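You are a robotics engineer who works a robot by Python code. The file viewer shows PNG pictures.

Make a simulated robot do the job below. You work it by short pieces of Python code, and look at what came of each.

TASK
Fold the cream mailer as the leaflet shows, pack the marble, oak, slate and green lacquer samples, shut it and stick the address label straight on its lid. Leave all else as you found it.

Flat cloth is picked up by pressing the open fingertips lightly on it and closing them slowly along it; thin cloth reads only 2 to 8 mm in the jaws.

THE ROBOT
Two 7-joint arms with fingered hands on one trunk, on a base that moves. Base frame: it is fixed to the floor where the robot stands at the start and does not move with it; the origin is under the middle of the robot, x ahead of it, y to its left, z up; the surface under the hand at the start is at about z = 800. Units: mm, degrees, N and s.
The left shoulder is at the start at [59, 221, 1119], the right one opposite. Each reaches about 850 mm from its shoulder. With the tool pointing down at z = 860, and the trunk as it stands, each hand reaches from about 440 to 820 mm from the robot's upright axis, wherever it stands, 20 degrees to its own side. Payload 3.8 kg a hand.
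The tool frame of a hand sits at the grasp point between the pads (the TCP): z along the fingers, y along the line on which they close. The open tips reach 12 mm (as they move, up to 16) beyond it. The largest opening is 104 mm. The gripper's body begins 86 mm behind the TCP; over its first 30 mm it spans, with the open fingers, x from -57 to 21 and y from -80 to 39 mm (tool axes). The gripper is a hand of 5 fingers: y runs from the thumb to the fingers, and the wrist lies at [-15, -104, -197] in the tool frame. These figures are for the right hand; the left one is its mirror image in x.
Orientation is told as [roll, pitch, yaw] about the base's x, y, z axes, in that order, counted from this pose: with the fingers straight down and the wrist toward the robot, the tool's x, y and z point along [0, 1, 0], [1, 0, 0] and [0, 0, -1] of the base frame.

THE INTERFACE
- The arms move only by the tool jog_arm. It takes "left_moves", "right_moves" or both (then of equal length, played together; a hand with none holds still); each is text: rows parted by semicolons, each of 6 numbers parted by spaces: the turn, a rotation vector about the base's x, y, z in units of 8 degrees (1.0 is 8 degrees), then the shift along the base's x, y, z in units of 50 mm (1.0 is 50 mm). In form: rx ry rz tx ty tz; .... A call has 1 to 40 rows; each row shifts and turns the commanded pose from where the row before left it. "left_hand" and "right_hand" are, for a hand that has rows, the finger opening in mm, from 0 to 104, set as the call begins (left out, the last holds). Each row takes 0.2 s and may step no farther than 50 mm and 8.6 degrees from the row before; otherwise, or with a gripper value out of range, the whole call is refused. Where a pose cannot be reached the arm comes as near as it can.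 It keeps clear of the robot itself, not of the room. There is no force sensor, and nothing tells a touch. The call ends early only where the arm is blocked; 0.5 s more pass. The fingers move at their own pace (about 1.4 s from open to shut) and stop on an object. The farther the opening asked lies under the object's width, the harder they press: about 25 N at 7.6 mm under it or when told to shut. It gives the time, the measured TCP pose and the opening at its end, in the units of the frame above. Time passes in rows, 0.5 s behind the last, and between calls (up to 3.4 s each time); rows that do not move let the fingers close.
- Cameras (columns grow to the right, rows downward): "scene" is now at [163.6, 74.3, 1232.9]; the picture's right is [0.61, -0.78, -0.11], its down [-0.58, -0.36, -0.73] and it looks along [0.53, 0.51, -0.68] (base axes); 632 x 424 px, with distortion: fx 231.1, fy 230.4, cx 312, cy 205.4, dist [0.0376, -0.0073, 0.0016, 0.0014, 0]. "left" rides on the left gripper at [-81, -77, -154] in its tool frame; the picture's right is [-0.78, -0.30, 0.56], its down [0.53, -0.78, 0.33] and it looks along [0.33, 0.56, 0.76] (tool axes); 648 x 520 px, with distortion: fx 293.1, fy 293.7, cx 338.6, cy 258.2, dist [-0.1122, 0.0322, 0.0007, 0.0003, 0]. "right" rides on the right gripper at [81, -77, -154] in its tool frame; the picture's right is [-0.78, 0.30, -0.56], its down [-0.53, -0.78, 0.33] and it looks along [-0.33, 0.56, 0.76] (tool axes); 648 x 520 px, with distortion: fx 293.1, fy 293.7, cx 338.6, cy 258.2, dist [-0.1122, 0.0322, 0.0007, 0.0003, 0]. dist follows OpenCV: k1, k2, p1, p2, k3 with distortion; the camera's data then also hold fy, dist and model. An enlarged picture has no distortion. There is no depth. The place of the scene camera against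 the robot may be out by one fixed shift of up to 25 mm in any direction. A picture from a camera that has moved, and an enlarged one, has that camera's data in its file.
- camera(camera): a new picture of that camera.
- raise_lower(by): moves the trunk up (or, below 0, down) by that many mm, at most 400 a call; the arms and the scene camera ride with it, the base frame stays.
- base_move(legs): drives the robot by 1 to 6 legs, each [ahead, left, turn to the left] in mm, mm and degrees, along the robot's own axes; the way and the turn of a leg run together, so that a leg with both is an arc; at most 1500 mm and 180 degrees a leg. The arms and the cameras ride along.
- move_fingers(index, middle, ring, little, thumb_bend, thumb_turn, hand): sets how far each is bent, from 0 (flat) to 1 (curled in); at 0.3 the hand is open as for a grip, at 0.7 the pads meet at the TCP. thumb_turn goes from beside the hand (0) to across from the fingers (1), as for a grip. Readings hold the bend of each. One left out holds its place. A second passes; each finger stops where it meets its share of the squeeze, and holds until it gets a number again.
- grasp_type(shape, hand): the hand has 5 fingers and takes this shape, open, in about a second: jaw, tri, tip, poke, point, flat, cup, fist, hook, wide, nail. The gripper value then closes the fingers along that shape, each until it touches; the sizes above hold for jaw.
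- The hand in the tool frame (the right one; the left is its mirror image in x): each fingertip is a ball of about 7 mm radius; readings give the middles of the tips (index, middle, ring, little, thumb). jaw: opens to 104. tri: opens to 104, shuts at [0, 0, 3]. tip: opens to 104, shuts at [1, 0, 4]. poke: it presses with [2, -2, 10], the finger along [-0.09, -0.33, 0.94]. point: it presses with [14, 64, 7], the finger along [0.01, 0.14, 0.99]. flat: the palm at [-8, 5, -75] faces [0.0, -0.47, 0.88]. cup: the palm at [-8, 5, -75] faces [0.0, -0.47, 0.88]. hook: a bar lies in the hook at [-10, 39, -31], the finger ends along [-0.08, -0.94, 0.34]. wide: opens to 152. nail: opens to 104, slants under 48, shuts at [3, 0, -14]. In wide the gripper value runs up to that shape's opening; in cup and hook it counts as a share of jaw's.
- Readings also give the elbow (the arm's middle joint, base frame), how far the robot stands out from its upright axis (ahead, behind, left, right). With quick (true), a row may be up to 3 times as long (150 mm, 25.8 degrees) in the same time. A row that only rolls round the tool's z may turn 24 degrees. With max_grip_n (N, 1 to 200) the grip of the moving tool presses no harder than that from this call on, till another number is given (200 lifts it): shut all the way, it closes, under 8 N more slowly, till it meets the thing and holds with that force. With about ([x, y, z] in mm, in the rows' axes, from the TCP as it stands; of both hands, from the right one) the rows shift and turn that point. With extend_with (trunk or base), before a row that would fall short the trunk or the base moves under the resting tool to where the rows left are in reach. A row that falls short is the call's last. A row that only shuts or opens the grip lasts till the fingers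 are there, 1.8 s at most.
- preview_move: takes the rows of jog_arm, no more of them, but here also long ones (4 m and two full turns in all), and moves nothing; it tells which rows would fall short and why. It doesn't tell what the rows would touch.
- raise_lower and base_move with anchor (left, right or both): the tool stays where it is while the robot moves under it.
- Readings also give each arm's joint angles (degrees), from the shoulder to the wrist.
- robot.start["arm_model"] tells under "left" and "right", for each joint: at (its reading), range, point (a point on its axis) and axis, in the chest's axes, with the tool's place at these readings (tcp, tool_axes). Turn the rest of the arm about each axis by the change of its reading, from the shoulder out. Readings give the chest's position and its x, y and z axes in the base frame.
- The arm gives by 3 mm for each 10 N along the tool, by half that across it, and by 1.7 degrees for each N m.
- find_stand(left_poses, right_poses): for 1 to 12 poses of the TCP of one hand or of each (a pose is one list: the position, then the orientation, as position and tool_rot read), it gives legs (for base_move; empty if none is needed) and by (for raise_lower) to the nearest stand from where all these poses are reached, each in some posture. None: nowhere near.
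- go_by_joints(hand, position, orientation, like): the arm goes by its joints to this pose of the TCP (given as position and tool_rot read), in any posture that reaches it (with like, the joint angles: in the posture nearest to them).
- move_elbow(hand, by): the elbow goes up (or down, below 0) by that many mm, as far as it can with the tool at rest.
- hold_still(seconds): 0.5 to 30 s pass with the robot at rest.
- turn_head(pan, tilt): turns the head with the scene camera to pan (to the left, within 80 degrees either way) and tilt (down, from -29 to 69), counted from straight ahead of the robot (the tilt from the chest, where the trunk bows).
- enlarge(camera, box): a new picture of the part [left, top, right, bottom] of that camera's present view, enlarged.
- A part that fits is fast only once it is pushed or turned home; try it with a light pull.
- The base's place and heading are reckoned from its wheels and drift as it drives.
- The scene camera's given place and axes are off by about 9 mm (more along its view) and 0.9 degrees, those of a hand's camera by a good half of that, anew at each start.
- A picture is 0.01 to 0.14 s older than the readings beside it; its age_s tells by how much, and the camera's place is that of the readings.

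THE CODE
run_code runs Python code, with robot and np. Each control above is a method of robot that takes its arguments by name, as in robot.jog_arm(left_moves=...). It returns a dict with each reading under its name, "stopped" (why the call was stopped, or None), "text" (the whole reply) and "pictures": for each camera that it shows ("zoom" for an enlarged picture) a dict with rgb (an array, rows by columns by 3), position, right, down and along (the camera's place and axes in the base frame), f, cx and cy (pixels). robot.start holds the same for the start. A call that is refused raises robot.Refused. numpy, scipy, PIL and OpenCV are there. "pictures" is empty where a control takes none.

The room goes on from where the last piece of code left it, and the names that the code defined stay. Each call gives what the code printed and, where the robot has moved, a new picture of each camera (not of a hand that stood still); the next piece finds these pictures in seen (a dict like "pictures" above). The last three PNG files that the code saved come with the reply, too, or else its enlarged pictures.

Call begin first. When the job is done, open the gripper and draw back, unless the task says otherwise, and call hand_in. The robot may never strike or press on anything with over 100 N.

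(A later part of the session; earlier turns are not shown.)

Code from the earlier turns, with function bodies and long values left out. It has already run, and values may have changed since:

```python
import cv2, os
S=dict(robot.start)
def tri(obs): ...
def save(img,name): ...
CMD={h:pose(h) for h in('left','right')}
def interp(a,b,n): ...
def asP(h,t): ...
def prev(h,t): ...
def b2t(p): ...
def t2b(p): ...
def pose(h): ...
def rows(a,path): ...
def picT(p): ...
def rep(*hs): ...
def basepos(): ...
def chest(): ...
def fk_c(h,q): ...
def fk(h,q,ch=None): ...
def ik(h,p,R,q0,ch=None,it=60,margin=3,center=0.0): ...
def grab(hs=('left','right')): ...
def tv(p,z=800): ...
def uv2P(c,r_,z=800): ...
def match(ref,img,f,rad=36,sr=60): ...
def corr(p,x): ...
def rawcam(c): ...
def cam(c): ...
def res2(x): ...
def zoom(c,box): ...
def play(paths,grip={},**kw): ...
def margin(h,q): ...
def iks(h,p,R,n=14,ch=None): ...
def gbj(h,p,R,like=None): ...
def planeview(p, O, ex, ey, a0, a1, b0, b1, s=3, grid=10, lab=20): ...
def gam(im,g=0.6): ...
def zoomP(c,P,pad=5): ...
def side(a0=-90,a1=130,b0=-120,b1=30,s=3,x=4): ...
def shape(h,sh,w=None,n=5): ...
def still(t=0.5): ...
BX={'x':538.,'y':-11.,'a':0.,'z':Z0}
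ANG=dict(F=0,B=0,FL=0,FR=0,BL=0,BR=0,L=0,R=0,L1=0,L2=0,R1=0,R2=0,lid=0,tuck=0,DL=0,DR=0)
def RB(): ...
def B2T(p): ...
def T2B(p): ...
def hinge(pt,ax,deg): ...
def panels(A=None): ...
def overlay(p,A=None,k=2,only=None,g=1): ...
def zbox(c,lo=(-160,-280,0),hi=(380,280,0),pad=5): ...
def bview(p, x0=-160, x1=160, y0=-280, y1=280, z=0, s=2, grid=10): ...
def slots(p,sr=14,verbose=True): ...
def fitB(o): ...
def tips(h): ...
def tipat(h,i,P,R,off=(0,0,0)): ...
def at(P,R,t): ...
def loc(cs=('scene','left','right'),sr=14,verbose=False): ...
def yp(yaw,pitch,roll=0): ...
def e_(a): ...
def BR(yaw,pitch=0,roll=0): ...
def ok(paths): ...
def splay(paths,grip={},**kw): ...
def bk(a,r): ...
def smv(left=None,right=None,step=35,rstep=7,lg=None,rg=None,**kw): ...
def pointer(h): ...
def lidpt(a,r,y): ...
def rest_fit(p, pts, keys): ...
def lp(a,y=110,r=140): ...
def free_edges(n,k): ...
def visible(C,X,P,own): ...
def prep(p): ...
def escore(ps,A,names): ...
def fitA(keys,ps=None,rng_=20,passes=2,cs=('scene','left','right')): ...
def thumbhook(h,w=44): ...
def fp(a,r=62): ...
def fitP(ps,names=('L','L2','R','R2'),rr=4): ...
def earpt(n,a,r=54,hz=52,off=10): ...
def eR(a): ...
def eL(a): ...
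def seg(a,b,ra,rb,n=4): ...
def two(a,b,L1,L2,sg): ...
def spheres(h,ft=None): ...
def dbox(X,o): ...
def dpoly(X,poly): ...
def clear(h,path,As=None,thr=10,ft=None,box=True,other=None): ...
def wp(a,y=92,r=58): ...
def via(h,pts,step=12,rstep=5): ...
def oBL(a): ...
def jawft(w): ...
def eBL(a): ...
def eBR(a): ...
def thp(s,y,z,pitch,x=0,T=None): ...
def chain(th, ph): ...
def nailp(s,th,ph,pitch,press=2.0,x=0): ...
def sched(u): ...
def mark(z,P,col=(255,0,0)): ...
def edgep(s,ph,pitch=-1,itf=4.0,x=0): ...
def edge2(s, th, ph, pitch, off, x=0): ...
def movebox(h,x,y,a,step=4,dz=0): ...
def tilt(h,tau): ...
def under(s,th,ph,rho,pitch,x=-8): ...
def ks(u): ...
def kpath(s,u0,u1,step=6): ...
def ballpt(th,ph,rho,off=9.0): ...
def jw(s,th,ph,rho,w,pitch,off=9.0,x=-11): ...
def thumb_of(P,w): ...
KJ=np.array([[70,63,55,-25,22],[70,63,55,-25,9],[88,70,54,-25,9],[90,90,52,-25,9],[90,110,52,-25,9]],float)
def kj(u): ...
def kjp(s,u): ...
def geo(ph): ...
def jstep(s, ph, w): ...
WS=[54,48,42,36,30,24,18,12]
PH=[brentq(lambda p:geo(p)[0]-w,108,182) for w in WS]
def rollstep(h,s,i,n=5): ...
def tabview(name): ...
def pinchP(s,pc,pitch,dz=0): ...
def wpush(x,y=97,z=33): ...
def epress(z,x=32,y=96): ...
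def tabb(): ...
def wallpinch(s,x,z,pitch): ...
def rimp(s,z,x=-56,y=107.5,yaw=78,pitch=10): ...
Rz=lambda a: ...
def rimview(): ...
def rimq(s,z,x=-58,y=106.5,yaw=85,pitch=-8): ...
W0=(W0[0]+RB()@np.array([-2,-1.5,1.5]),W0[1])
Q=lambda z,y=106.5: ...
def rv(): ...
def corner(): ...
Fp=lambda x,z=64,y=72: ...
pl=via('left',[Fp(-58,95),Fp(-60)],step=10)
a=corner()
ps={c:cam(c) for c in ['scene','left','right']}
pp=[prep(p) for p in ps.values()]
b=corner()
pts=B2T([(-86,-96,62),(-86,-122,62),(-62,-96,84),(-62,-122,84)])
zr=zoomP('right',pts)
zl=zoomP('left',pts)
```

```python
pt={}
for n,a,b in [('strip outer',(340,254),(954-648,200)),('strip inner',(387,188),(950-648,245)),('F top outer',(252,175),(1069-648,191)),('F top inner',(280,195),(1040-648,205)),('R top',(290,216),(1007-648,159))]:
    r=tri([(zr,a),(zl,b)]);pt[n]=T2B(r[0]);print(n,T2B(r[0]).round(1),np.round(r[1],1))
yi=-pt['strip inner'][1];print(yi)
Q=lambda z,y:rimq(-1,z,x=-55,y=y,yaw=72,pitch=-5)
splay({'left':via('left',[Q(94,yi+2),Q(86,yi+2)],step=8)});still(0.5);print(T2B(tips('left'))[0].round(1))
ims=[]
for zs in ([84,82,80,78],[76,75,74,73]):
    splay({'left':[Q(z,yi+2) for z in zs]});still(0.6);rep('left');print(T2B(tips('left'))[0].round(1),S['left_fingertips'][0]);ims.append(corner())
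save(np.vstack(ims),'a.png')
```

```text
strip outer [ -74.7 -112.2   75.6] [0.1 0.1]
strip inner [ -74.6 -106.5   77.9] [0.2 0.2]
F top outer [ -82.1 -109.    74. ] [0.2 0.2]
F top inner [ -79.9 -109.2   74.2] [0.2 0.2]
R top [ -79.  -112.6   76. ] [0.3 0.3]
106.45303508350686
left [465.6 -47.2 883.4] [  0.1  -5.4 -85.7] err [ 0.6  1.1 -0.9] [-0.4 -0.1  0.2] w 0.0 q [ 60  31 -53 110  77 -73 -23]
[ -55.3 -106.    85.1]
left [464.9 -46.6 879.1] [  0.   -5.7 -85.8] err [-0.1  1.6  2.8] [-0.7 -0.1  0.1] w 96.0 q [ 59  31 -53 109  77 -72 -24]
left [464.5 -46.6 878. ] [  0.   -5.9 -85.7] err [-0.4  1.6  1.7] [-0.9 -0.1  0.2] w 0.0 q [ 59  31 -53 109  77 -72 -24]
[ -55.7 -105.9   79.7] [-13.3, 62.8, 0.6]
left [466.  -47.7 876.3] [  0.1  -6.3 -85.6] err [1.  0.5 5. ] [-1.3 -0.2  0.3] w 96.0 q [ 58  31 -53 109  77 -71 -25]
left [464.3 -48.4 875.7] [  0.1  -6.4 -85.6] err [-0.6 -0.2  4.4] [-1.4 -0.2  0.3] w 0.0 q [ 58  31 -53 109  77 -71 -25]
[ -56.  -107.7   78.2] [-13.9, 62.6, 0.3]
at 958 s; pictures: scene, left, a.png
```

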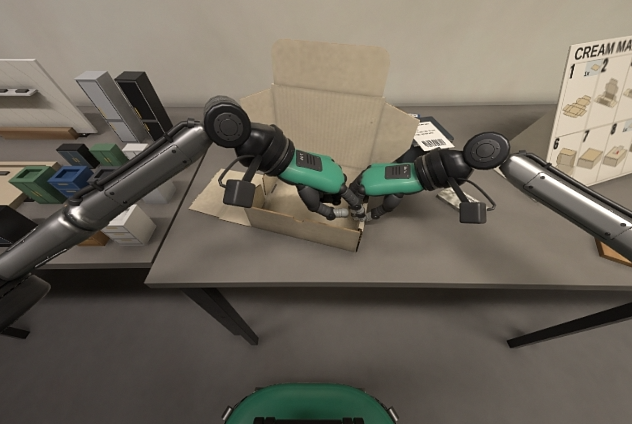

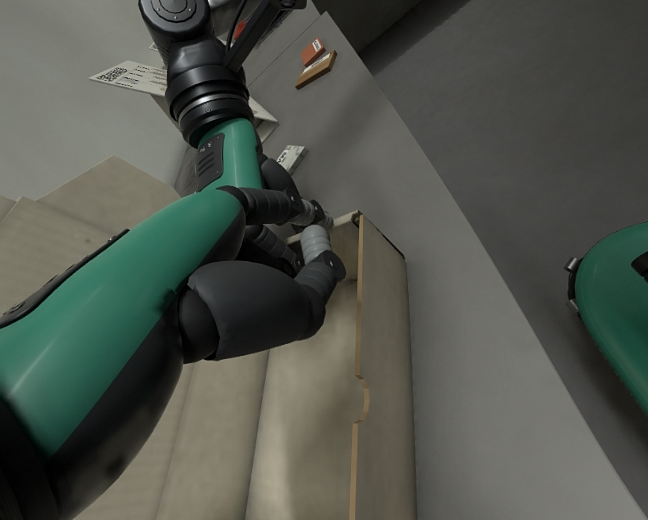

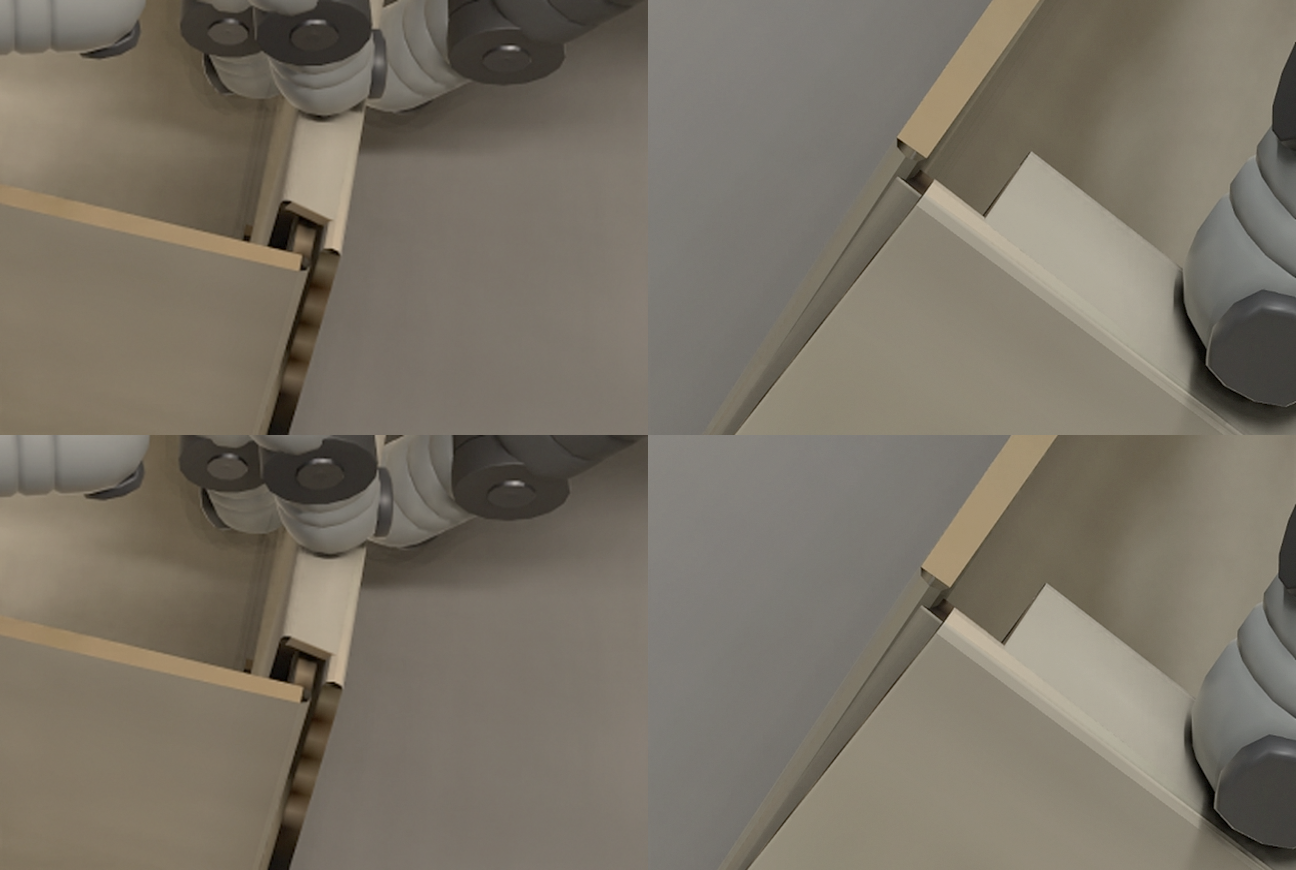

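```python
def tv():
    z2=zoomP('left',B2T([(-34,-100,0),(-34,-110,8),(-8,-100,0),(-8,-110,8)]))
    pts=B2T([(-86,-96,62),(-86,-122,62),(-62,-96,84),(-62,-122,84)])
    return np.hstack([cv2.resize(gam(zoomP('scene',pts)['rgb'],0.7),(648,435)),gam(z2['rgb'],0.55)[40:475]])
W1=(W0[0]+[0,0,-3.5],W0[1])
play({'right':[W0]*2+interp(W0,W1,4)},{'right':8},max_grip_n=4);still(0.5);rep('right');a=tv()
splay({'left':[Q(z,yi+1.5) for z in (72,71,70,69,68)]});still(0.6);rep('left');print(T2B(tips('left'))[0].round(1),S['left_fingertips'][0]);b=tv()
splay({'left':[Q(z,yi+1.5) for z in (70,72,74)]})
save(np.vstack([a,b]),'a.png')
```

```text
right [ 502.2 -125.7  827.9] [ -0.4 -12.2  76.9] err [ 1.6  2.  -1.2] [ 0.1 -0.4  0.4] w 8.9 q [ 45  53 -43 107  94 -59 -45]
left [464.6 -48.3 874.5] [  0.1  -7.2 -85.6] err [-0.5 -0.6  8.2] [-2.2 -0.3  0.3] w 0.0 q [ 58  32 -52 109  77 -70 -26]
left [464.6 -48.6 874.5] [  0.   -7.3 -85.6] err [-0.5 -0.9  8.2] [-2.3 -0.2  0.3] w 96.1 q [ 57  32 -52 109  77 -70 -26]
[ -55.8 -108.3   79.2] [-14.1, 63.3, -0.8]
left [465.4 -47.6 878.1] [ -0.1  -6.5 -85.7] err [0.3 0.1 5.8] [-1.5 -0.   0.2] w 96.1 q [ 58  31 -53 109  77 -71 -25]
at 963 s; pictures: scene, right, left, a.png
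```

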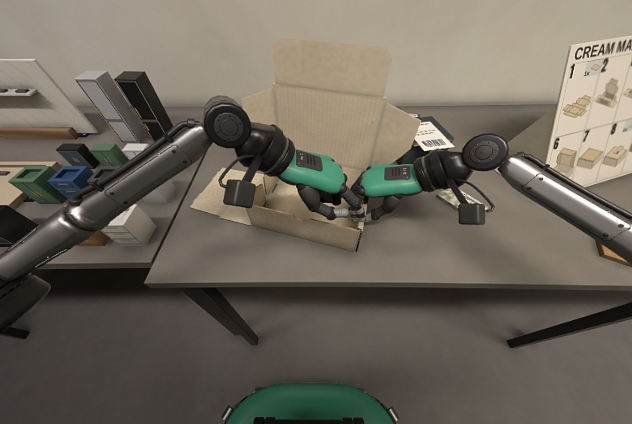

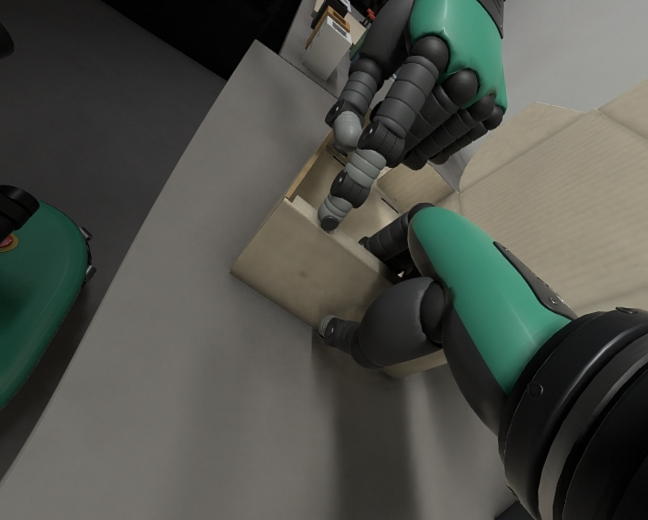

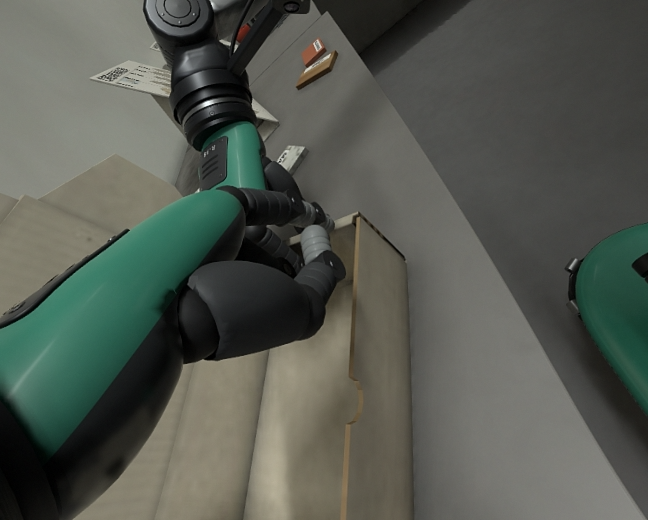

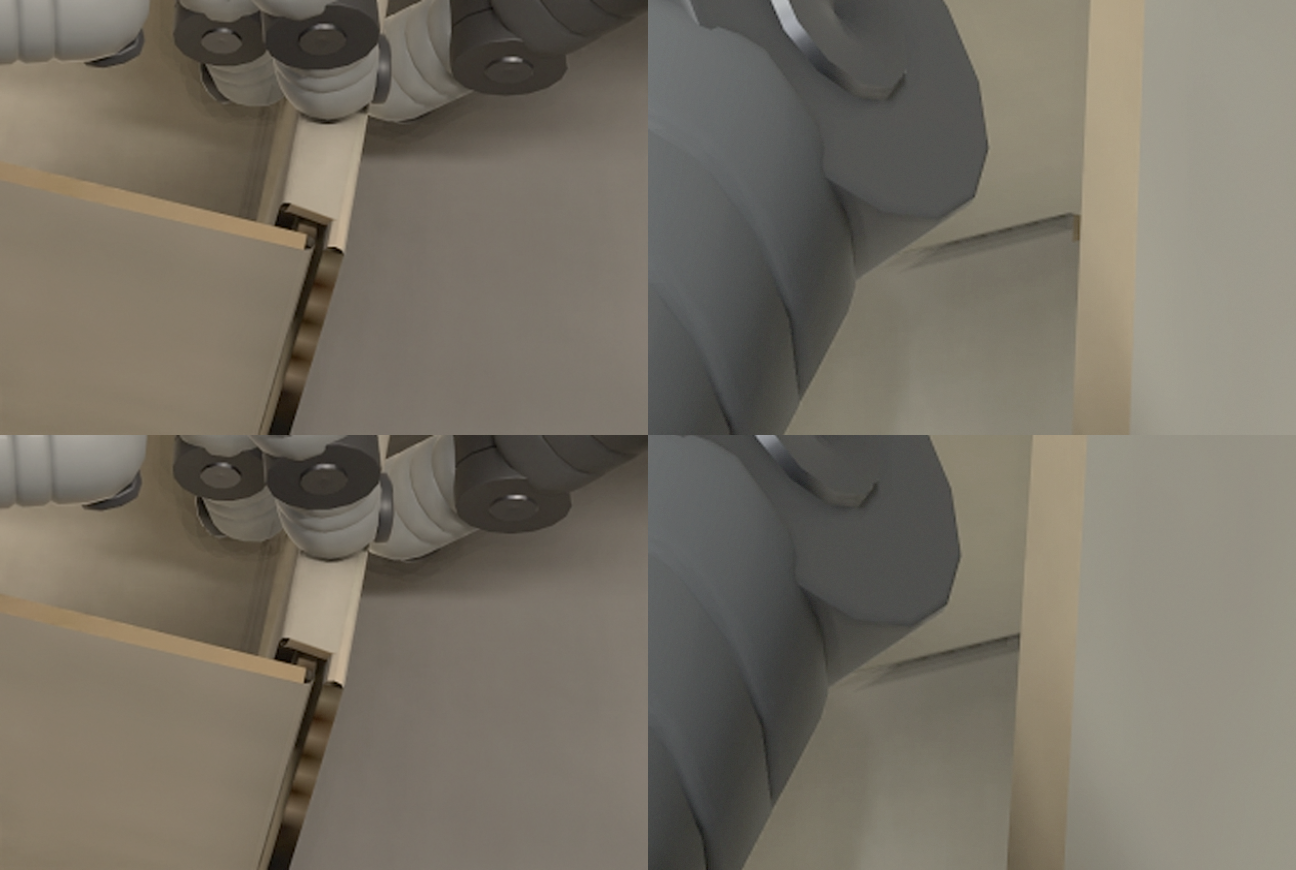

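```python
play({'right':[W1]*3},{'right':0},max_grip_n=28);still(0.8);rep();print(S['right_fingertips']);a=tv()
play({'right':[W1]*3},{'right':22},max_grip_n=10);still(1.0);rep();b=tv()
save(np.vstack([a,b]),'a.png')
```

```text
left [464.4 -47.8 876.4] [  0.   -6.3 -85.6] err [-0.7 -0.1  4.1] [-1.3 -0.1  0.3] w 96.1 q [ 58  31 -53 109  77 -71 -25]
right [ 502.7 -127.5  827.5] [ -0.2 -11.9  76.8] err [ 2.   0.3 -1.6] [-0.1 -0.2  0.4] w 4.8 q [ 45  53 -43 107  93 -59 -45]
[[5.5, 9.4, 2.8], [-11.1, 7.9, 4.2], [-28.0, 7.9, 0.3], [-43.2, 9.2, -12.6], [-0.1, -10.3, 1.5]]
left [464.6 -47.7 876.4] [ -0.1  -6.3 -85.6] err [-0.5  0.1  4.1] [-1.3  0.   0.3] w 0.2 q [ 58  31 -53 109  77 -71 -25]
right [ 500.9 -126.9  828.5] [ -0.2 -12.   76.4] err [ 0.2  0.9 -0.6] [-0.  -0.2 -0. ] w 23.3 q [ 45  53 -43 107  93 -59 -45]
at 968 s; pictures: scene, right, left, a.png
```

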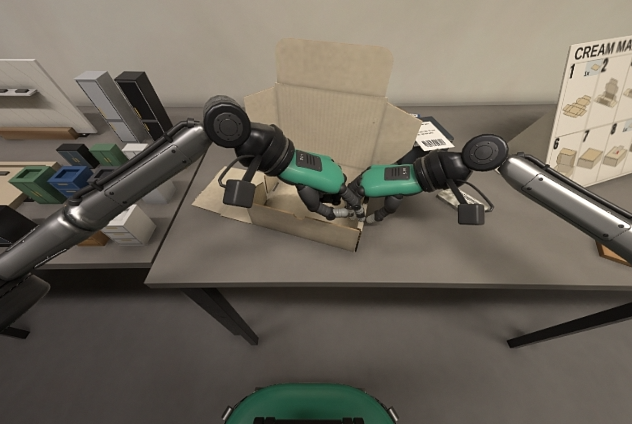

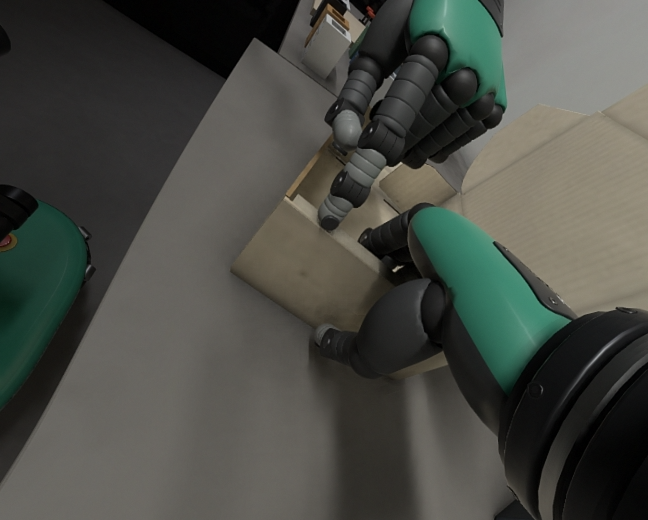

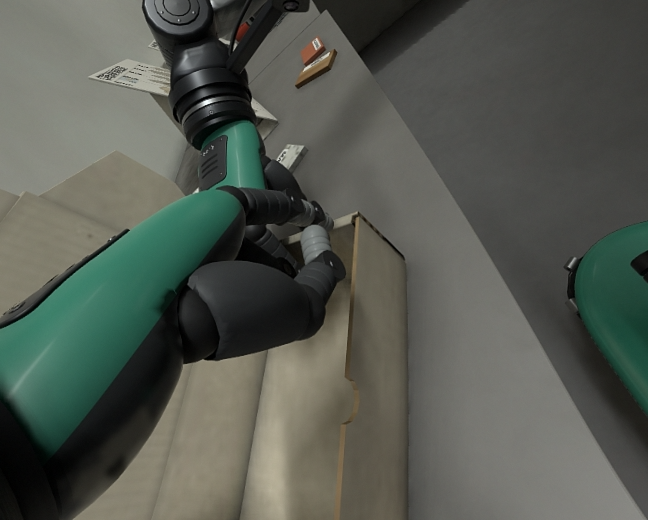

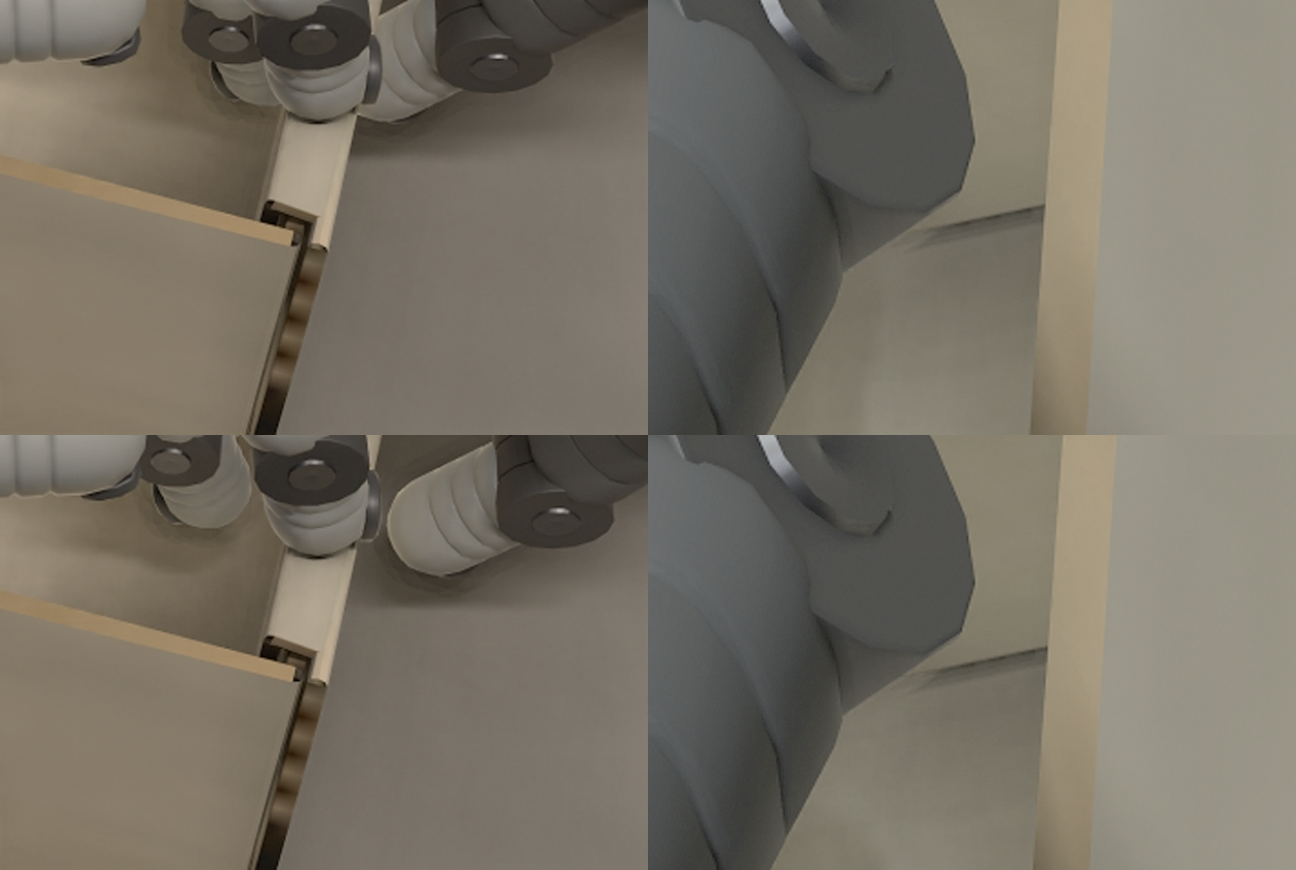

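```python
splay({'left':[Q(z,yi+1.5) for z in (76,79,82,86,92,100)]});still(1.0)
play({'right':[W1]*3},{'right':40});still(0.5)
a=tv()
splay({'left':via('left',[rimq(-1,130,x=-20,y=-40,yaw=80,pitch=-12)],step=15)});still(0.6)
z=zoomP('left',B2T([(-70,-95,0),(-70,-112,10),(75,-95,0),(75,-112,10)]))
save(a,'a.png');save(cv2.resize(gam(z['rgb'],0.55),None,fx=2,fy=2,interpolation=cv2.INTER_CUBIC),'b.png')
```

```text
left [464.1 -45.9 898.4] [  0.1  -5.3 -85.6] err [-1.   1.8  0.1] [-0.3 -0.1  0.3] w 0.2 q [ 61  31 -52 110  78 -74 -22]
left [543.2  84.9 919.7] [  0.2 -12.2 -93.8] err [-0.2  0.5 -0.9] [-0.2 -0.2  0.1] w 0.2 q [ 62  38 -40  90 101 -84 -56]
at 976 s; pictures: scene, right, left, a.png, b.png
```

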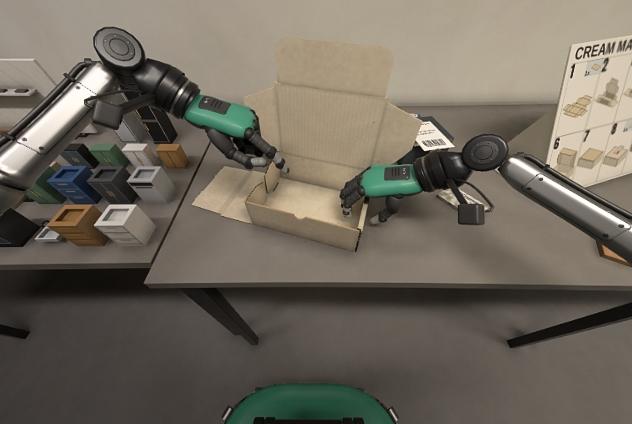

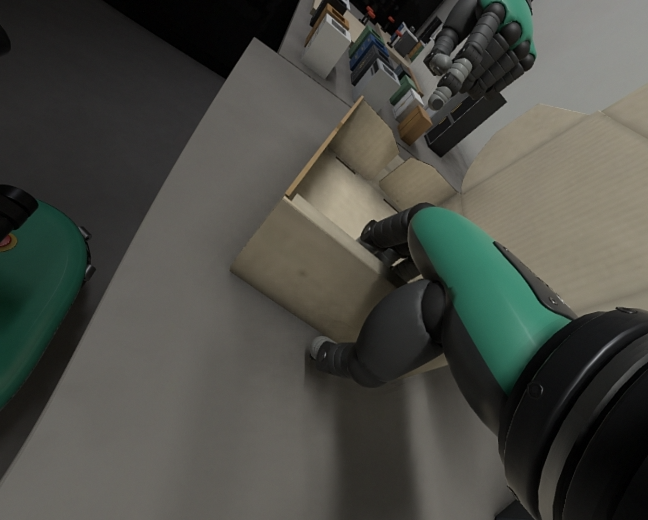

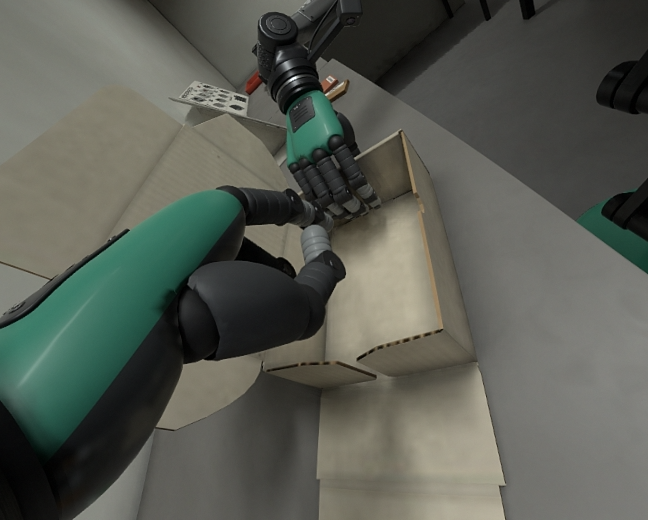

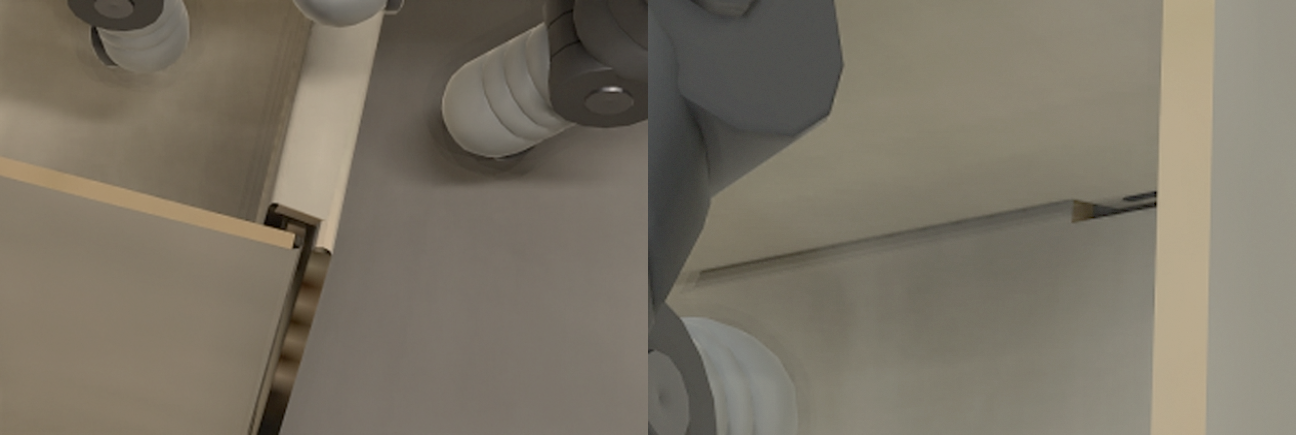

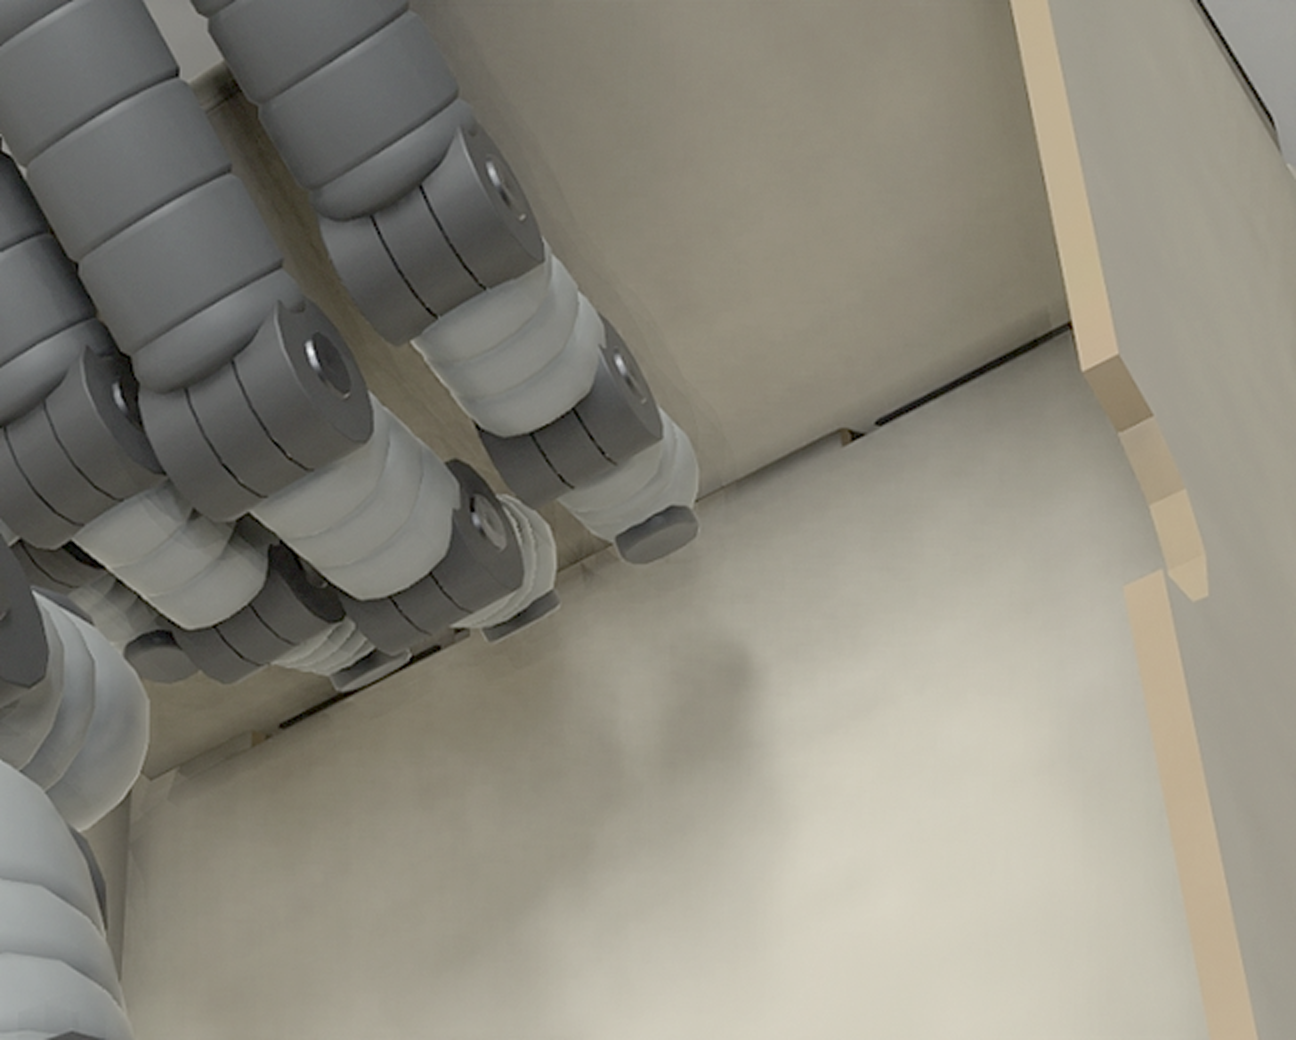

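```python
ANG.update(R=90,R1=85,R2=95,F=89,B=88,FR=90,BR=90,FL=90,BL=91)
p,R=CMD['right']
splay({'right':via('right',[(p+[0,0,85],R),(B2T([-40,-110,135]),BR(70,0))],step=15)},max_grip_n=200)
splay({'left':via('left',[(B2T([-20,190,140]),BR(-76,-5))],step=20)})
shape('right','tri',60)
ps={c:cam(c) for c in ['scene','left','right']}
pp=[prep(p) for p in ps.values()]
for rr in (6,3): fitP(pp,names=('L','L2','F','R','FL'),rr=rr)
fitA(['B','lid','F','BL','FL'],ps=list(ps.values()),rng_=5)
G0=(B2T([-76.5,-36,115]),BR(0));G1=(B2T([-76.5,-36,59]),BR(0))
pr=via('right',[(B2T([-60,-75,130]),BR(35)),G0],step=20,rstep=6)+interp(G0,G1,7)
clear('right',pr,thr=15);print(ok({'right':pr}))
print([ (j['range']) for j in robot.start['arm_model']['right']['joints']] if 'joints' in robot.start['arm_model']['right'] else robot.start['arm_model']['right'])
save(overlay(ps['scene']),'a.png');save(overlay(ps['left']),'b.png')
```

```text
right [ 473.2 -116.7  938.3] [-0.3 -0.  56. ] err [ 3.   0.9 -0.9] [-0.2 -0.2 -0.1] w 41.5 q [ 62  55 -45 125  77 -74   3]
left [562.8 169.  943.8] [ -0.1  -5.1 -89.8] err [ 1.1  0.2 -0.4] [-0.1  0.1  0.1] w 0.2 q [ 66  44 -38  85 100 -92 -57]
box {'x': 544.5, 'y': -23.8, 'a': -17.5, 'z': 804.2}
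box {'x': 543.0, 'y': -23.8, 'a': -17.7, 'z': 804.2}
{'B': 88.0, 'lid': -3.4, 'F': 87.0, 'BL': 91.0, 'FL': 90.0}
clear right {'ring/F': (6, 19), 'little/F': (13, 19)}
None
{'at': [104.29, 11.27, -71.74, 121.62, -113.6, 114.62, -80.1], 'range': [[-66.0, 170.0], [-23.0, 147.0], [-147.0, 147.0], [2.0, 144.0], [-164.0, 164.0], [-115.0, 115.0], [-172.0, 172.0]], 'point': [[39.7, -152.2, 0.2], [39.7, -221.2, 0.2], [123.0, -238.4, 21.4], [320.3, -250.8, 81.3], [302.7, -147.3, 110.7], [211.0, 52.5, 148.8], [251.2, 52.5, 111.2]], 'axis': [[0.0, -1.0, -0.0001], [0.247, 0.0001, -0.969], [0.9503, -0.1955, 0.2422], [-0.2939, -0.3074, 0.9051], [-0.4109, 0.8956, 0.1707], [-0.6732, -0.1717, -0.7193], [0.7301, 0.0001, -0.6833]], 'slides': [False, False, False, False, False, False, False], 'tcp': [347.8, 67.5, -27.6], 'tool_axes': [[0.0001, 1.0, 0.0002], [0.9851, -0.0001, 0.1719], [0.1719, 0.0002, -0.9851]]}
at 983 s; pictures: scene, right, left, a.png, b.png
```

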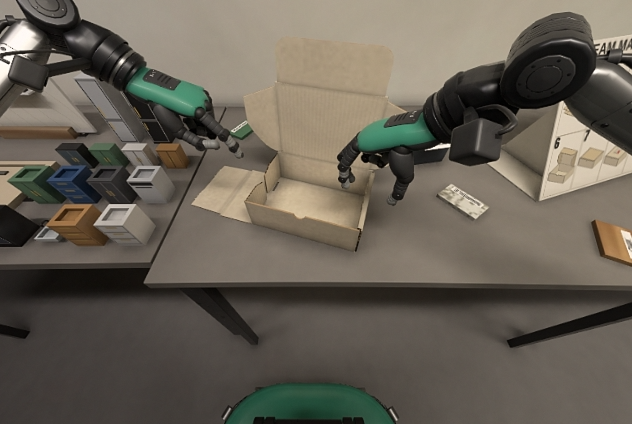

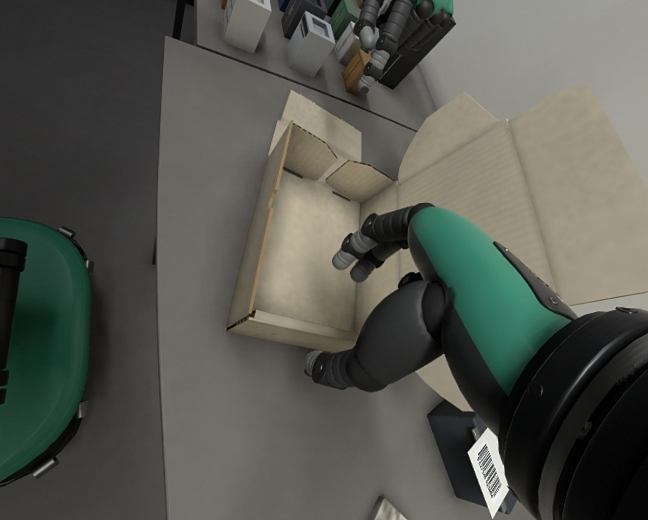

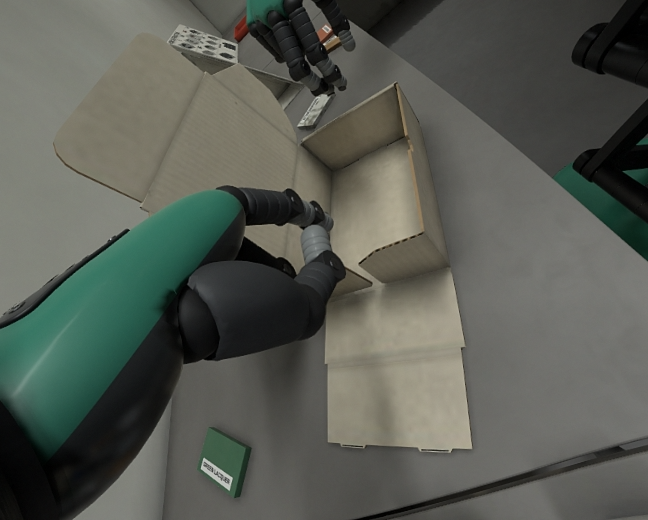

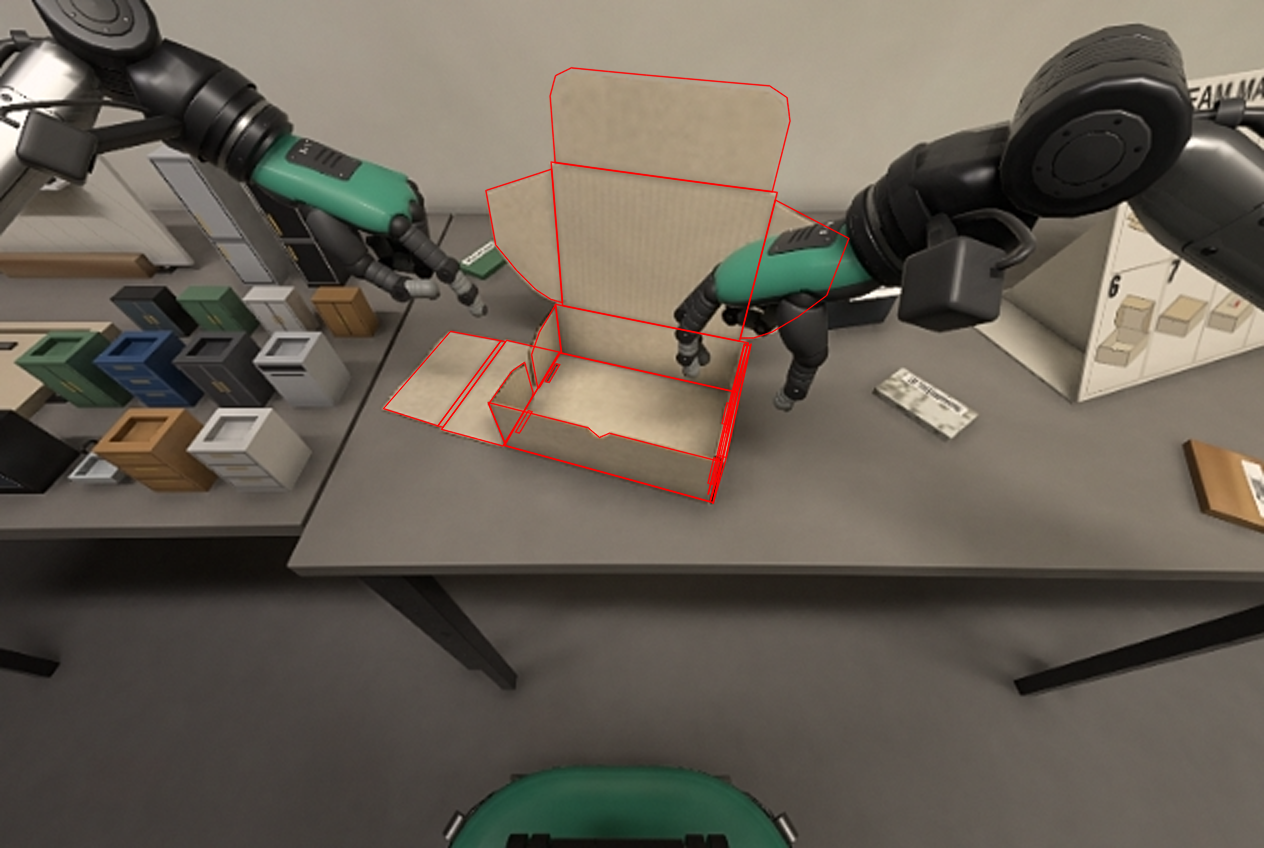

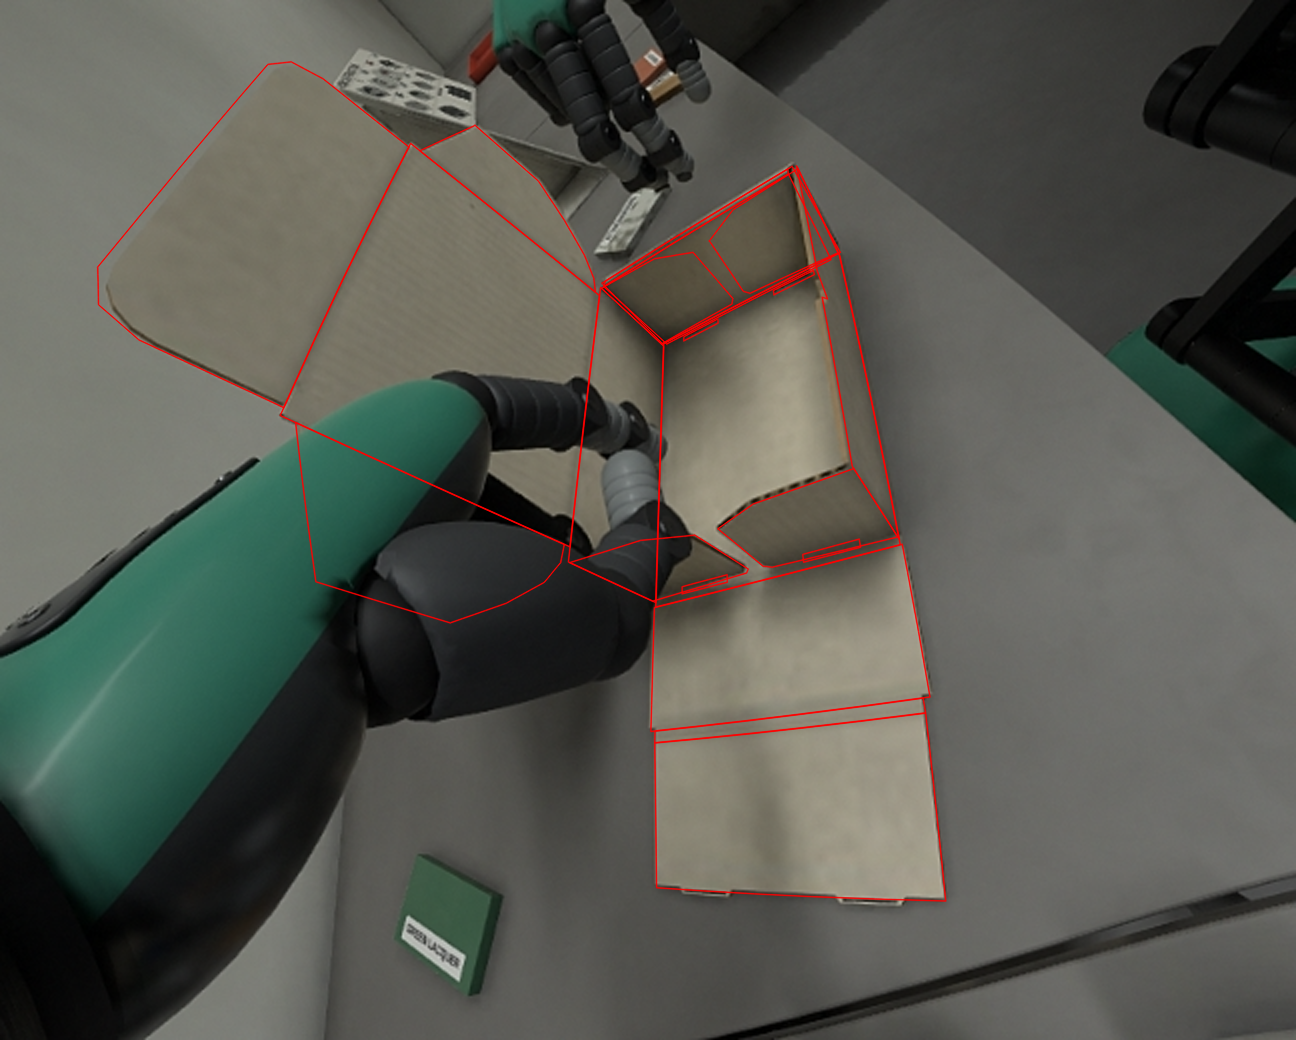

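```python
import inspect
print(BX,ANG)
rep()
```

```text
{'x': np.float64(543.0), 'y': np.float64(-23.75), 'a': np.float64(-17.7), 'z': np.float64(804.1809212199098)} {'F': np.float64(87.0), 'B': np.float64(88.0), 'FL': np.float64(90.0), 'FR': 90, 'BL': np.float64(91.0), 'BR': 90, 'L': 0, 'R': 90, 'L1': 0, 'L2': 0, 'R1': 85, 'R2': 95, 'lid': np.float64(-3.399999999999999), 'tuck': 0, 'DL': np.float64(12.0), 'DR': np.float64(-1.0)}
left [562.7 168.6 943.8] [ -0.1  -5.1 -89.9] err [ 1.  -0.1 -0.4] [-0.1  0.1 -0. ] w 0.2 q [ 66  44 -38  85 100 -92 -56]
right [ 473.5 -116.9  938.1] [-0.3 -0.1 56.3] err [ 3.3  0.7 -1.1] [-0.1 -0.3  0.2] w 60.2 q [ 62  55 -45 125  77 -74   3]
at 983 s; pictures: none, as the robot has not moved
```

```python
ps=[cam(c) for c in ['scene','left','right']]
for p,n in zip(ps,'abc'): save(overlay(p),n+'.png')
print(KJ,WS,PH)
```

```text
[[ 70.  63.  55. -25.  22.]
 [ 70.  63.  55. -25.   9.]
 [ 88.  70.  54. -25.   9.]
 [ 90.  90.  52. -25.   9.]
 [ 90. 110.  52. -25.   9.]] [54, 48, 42, 36, 30, 24, 18, 12] [119.32161217264115, 129.45551544535007, 138.68469593164863, 147.26838961370223, 155.38342258653063, 163.1269536099246, 170.58680100908634, 177.8474706336823]
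at 983 s; pictures: a.png, b.png, c.png
```

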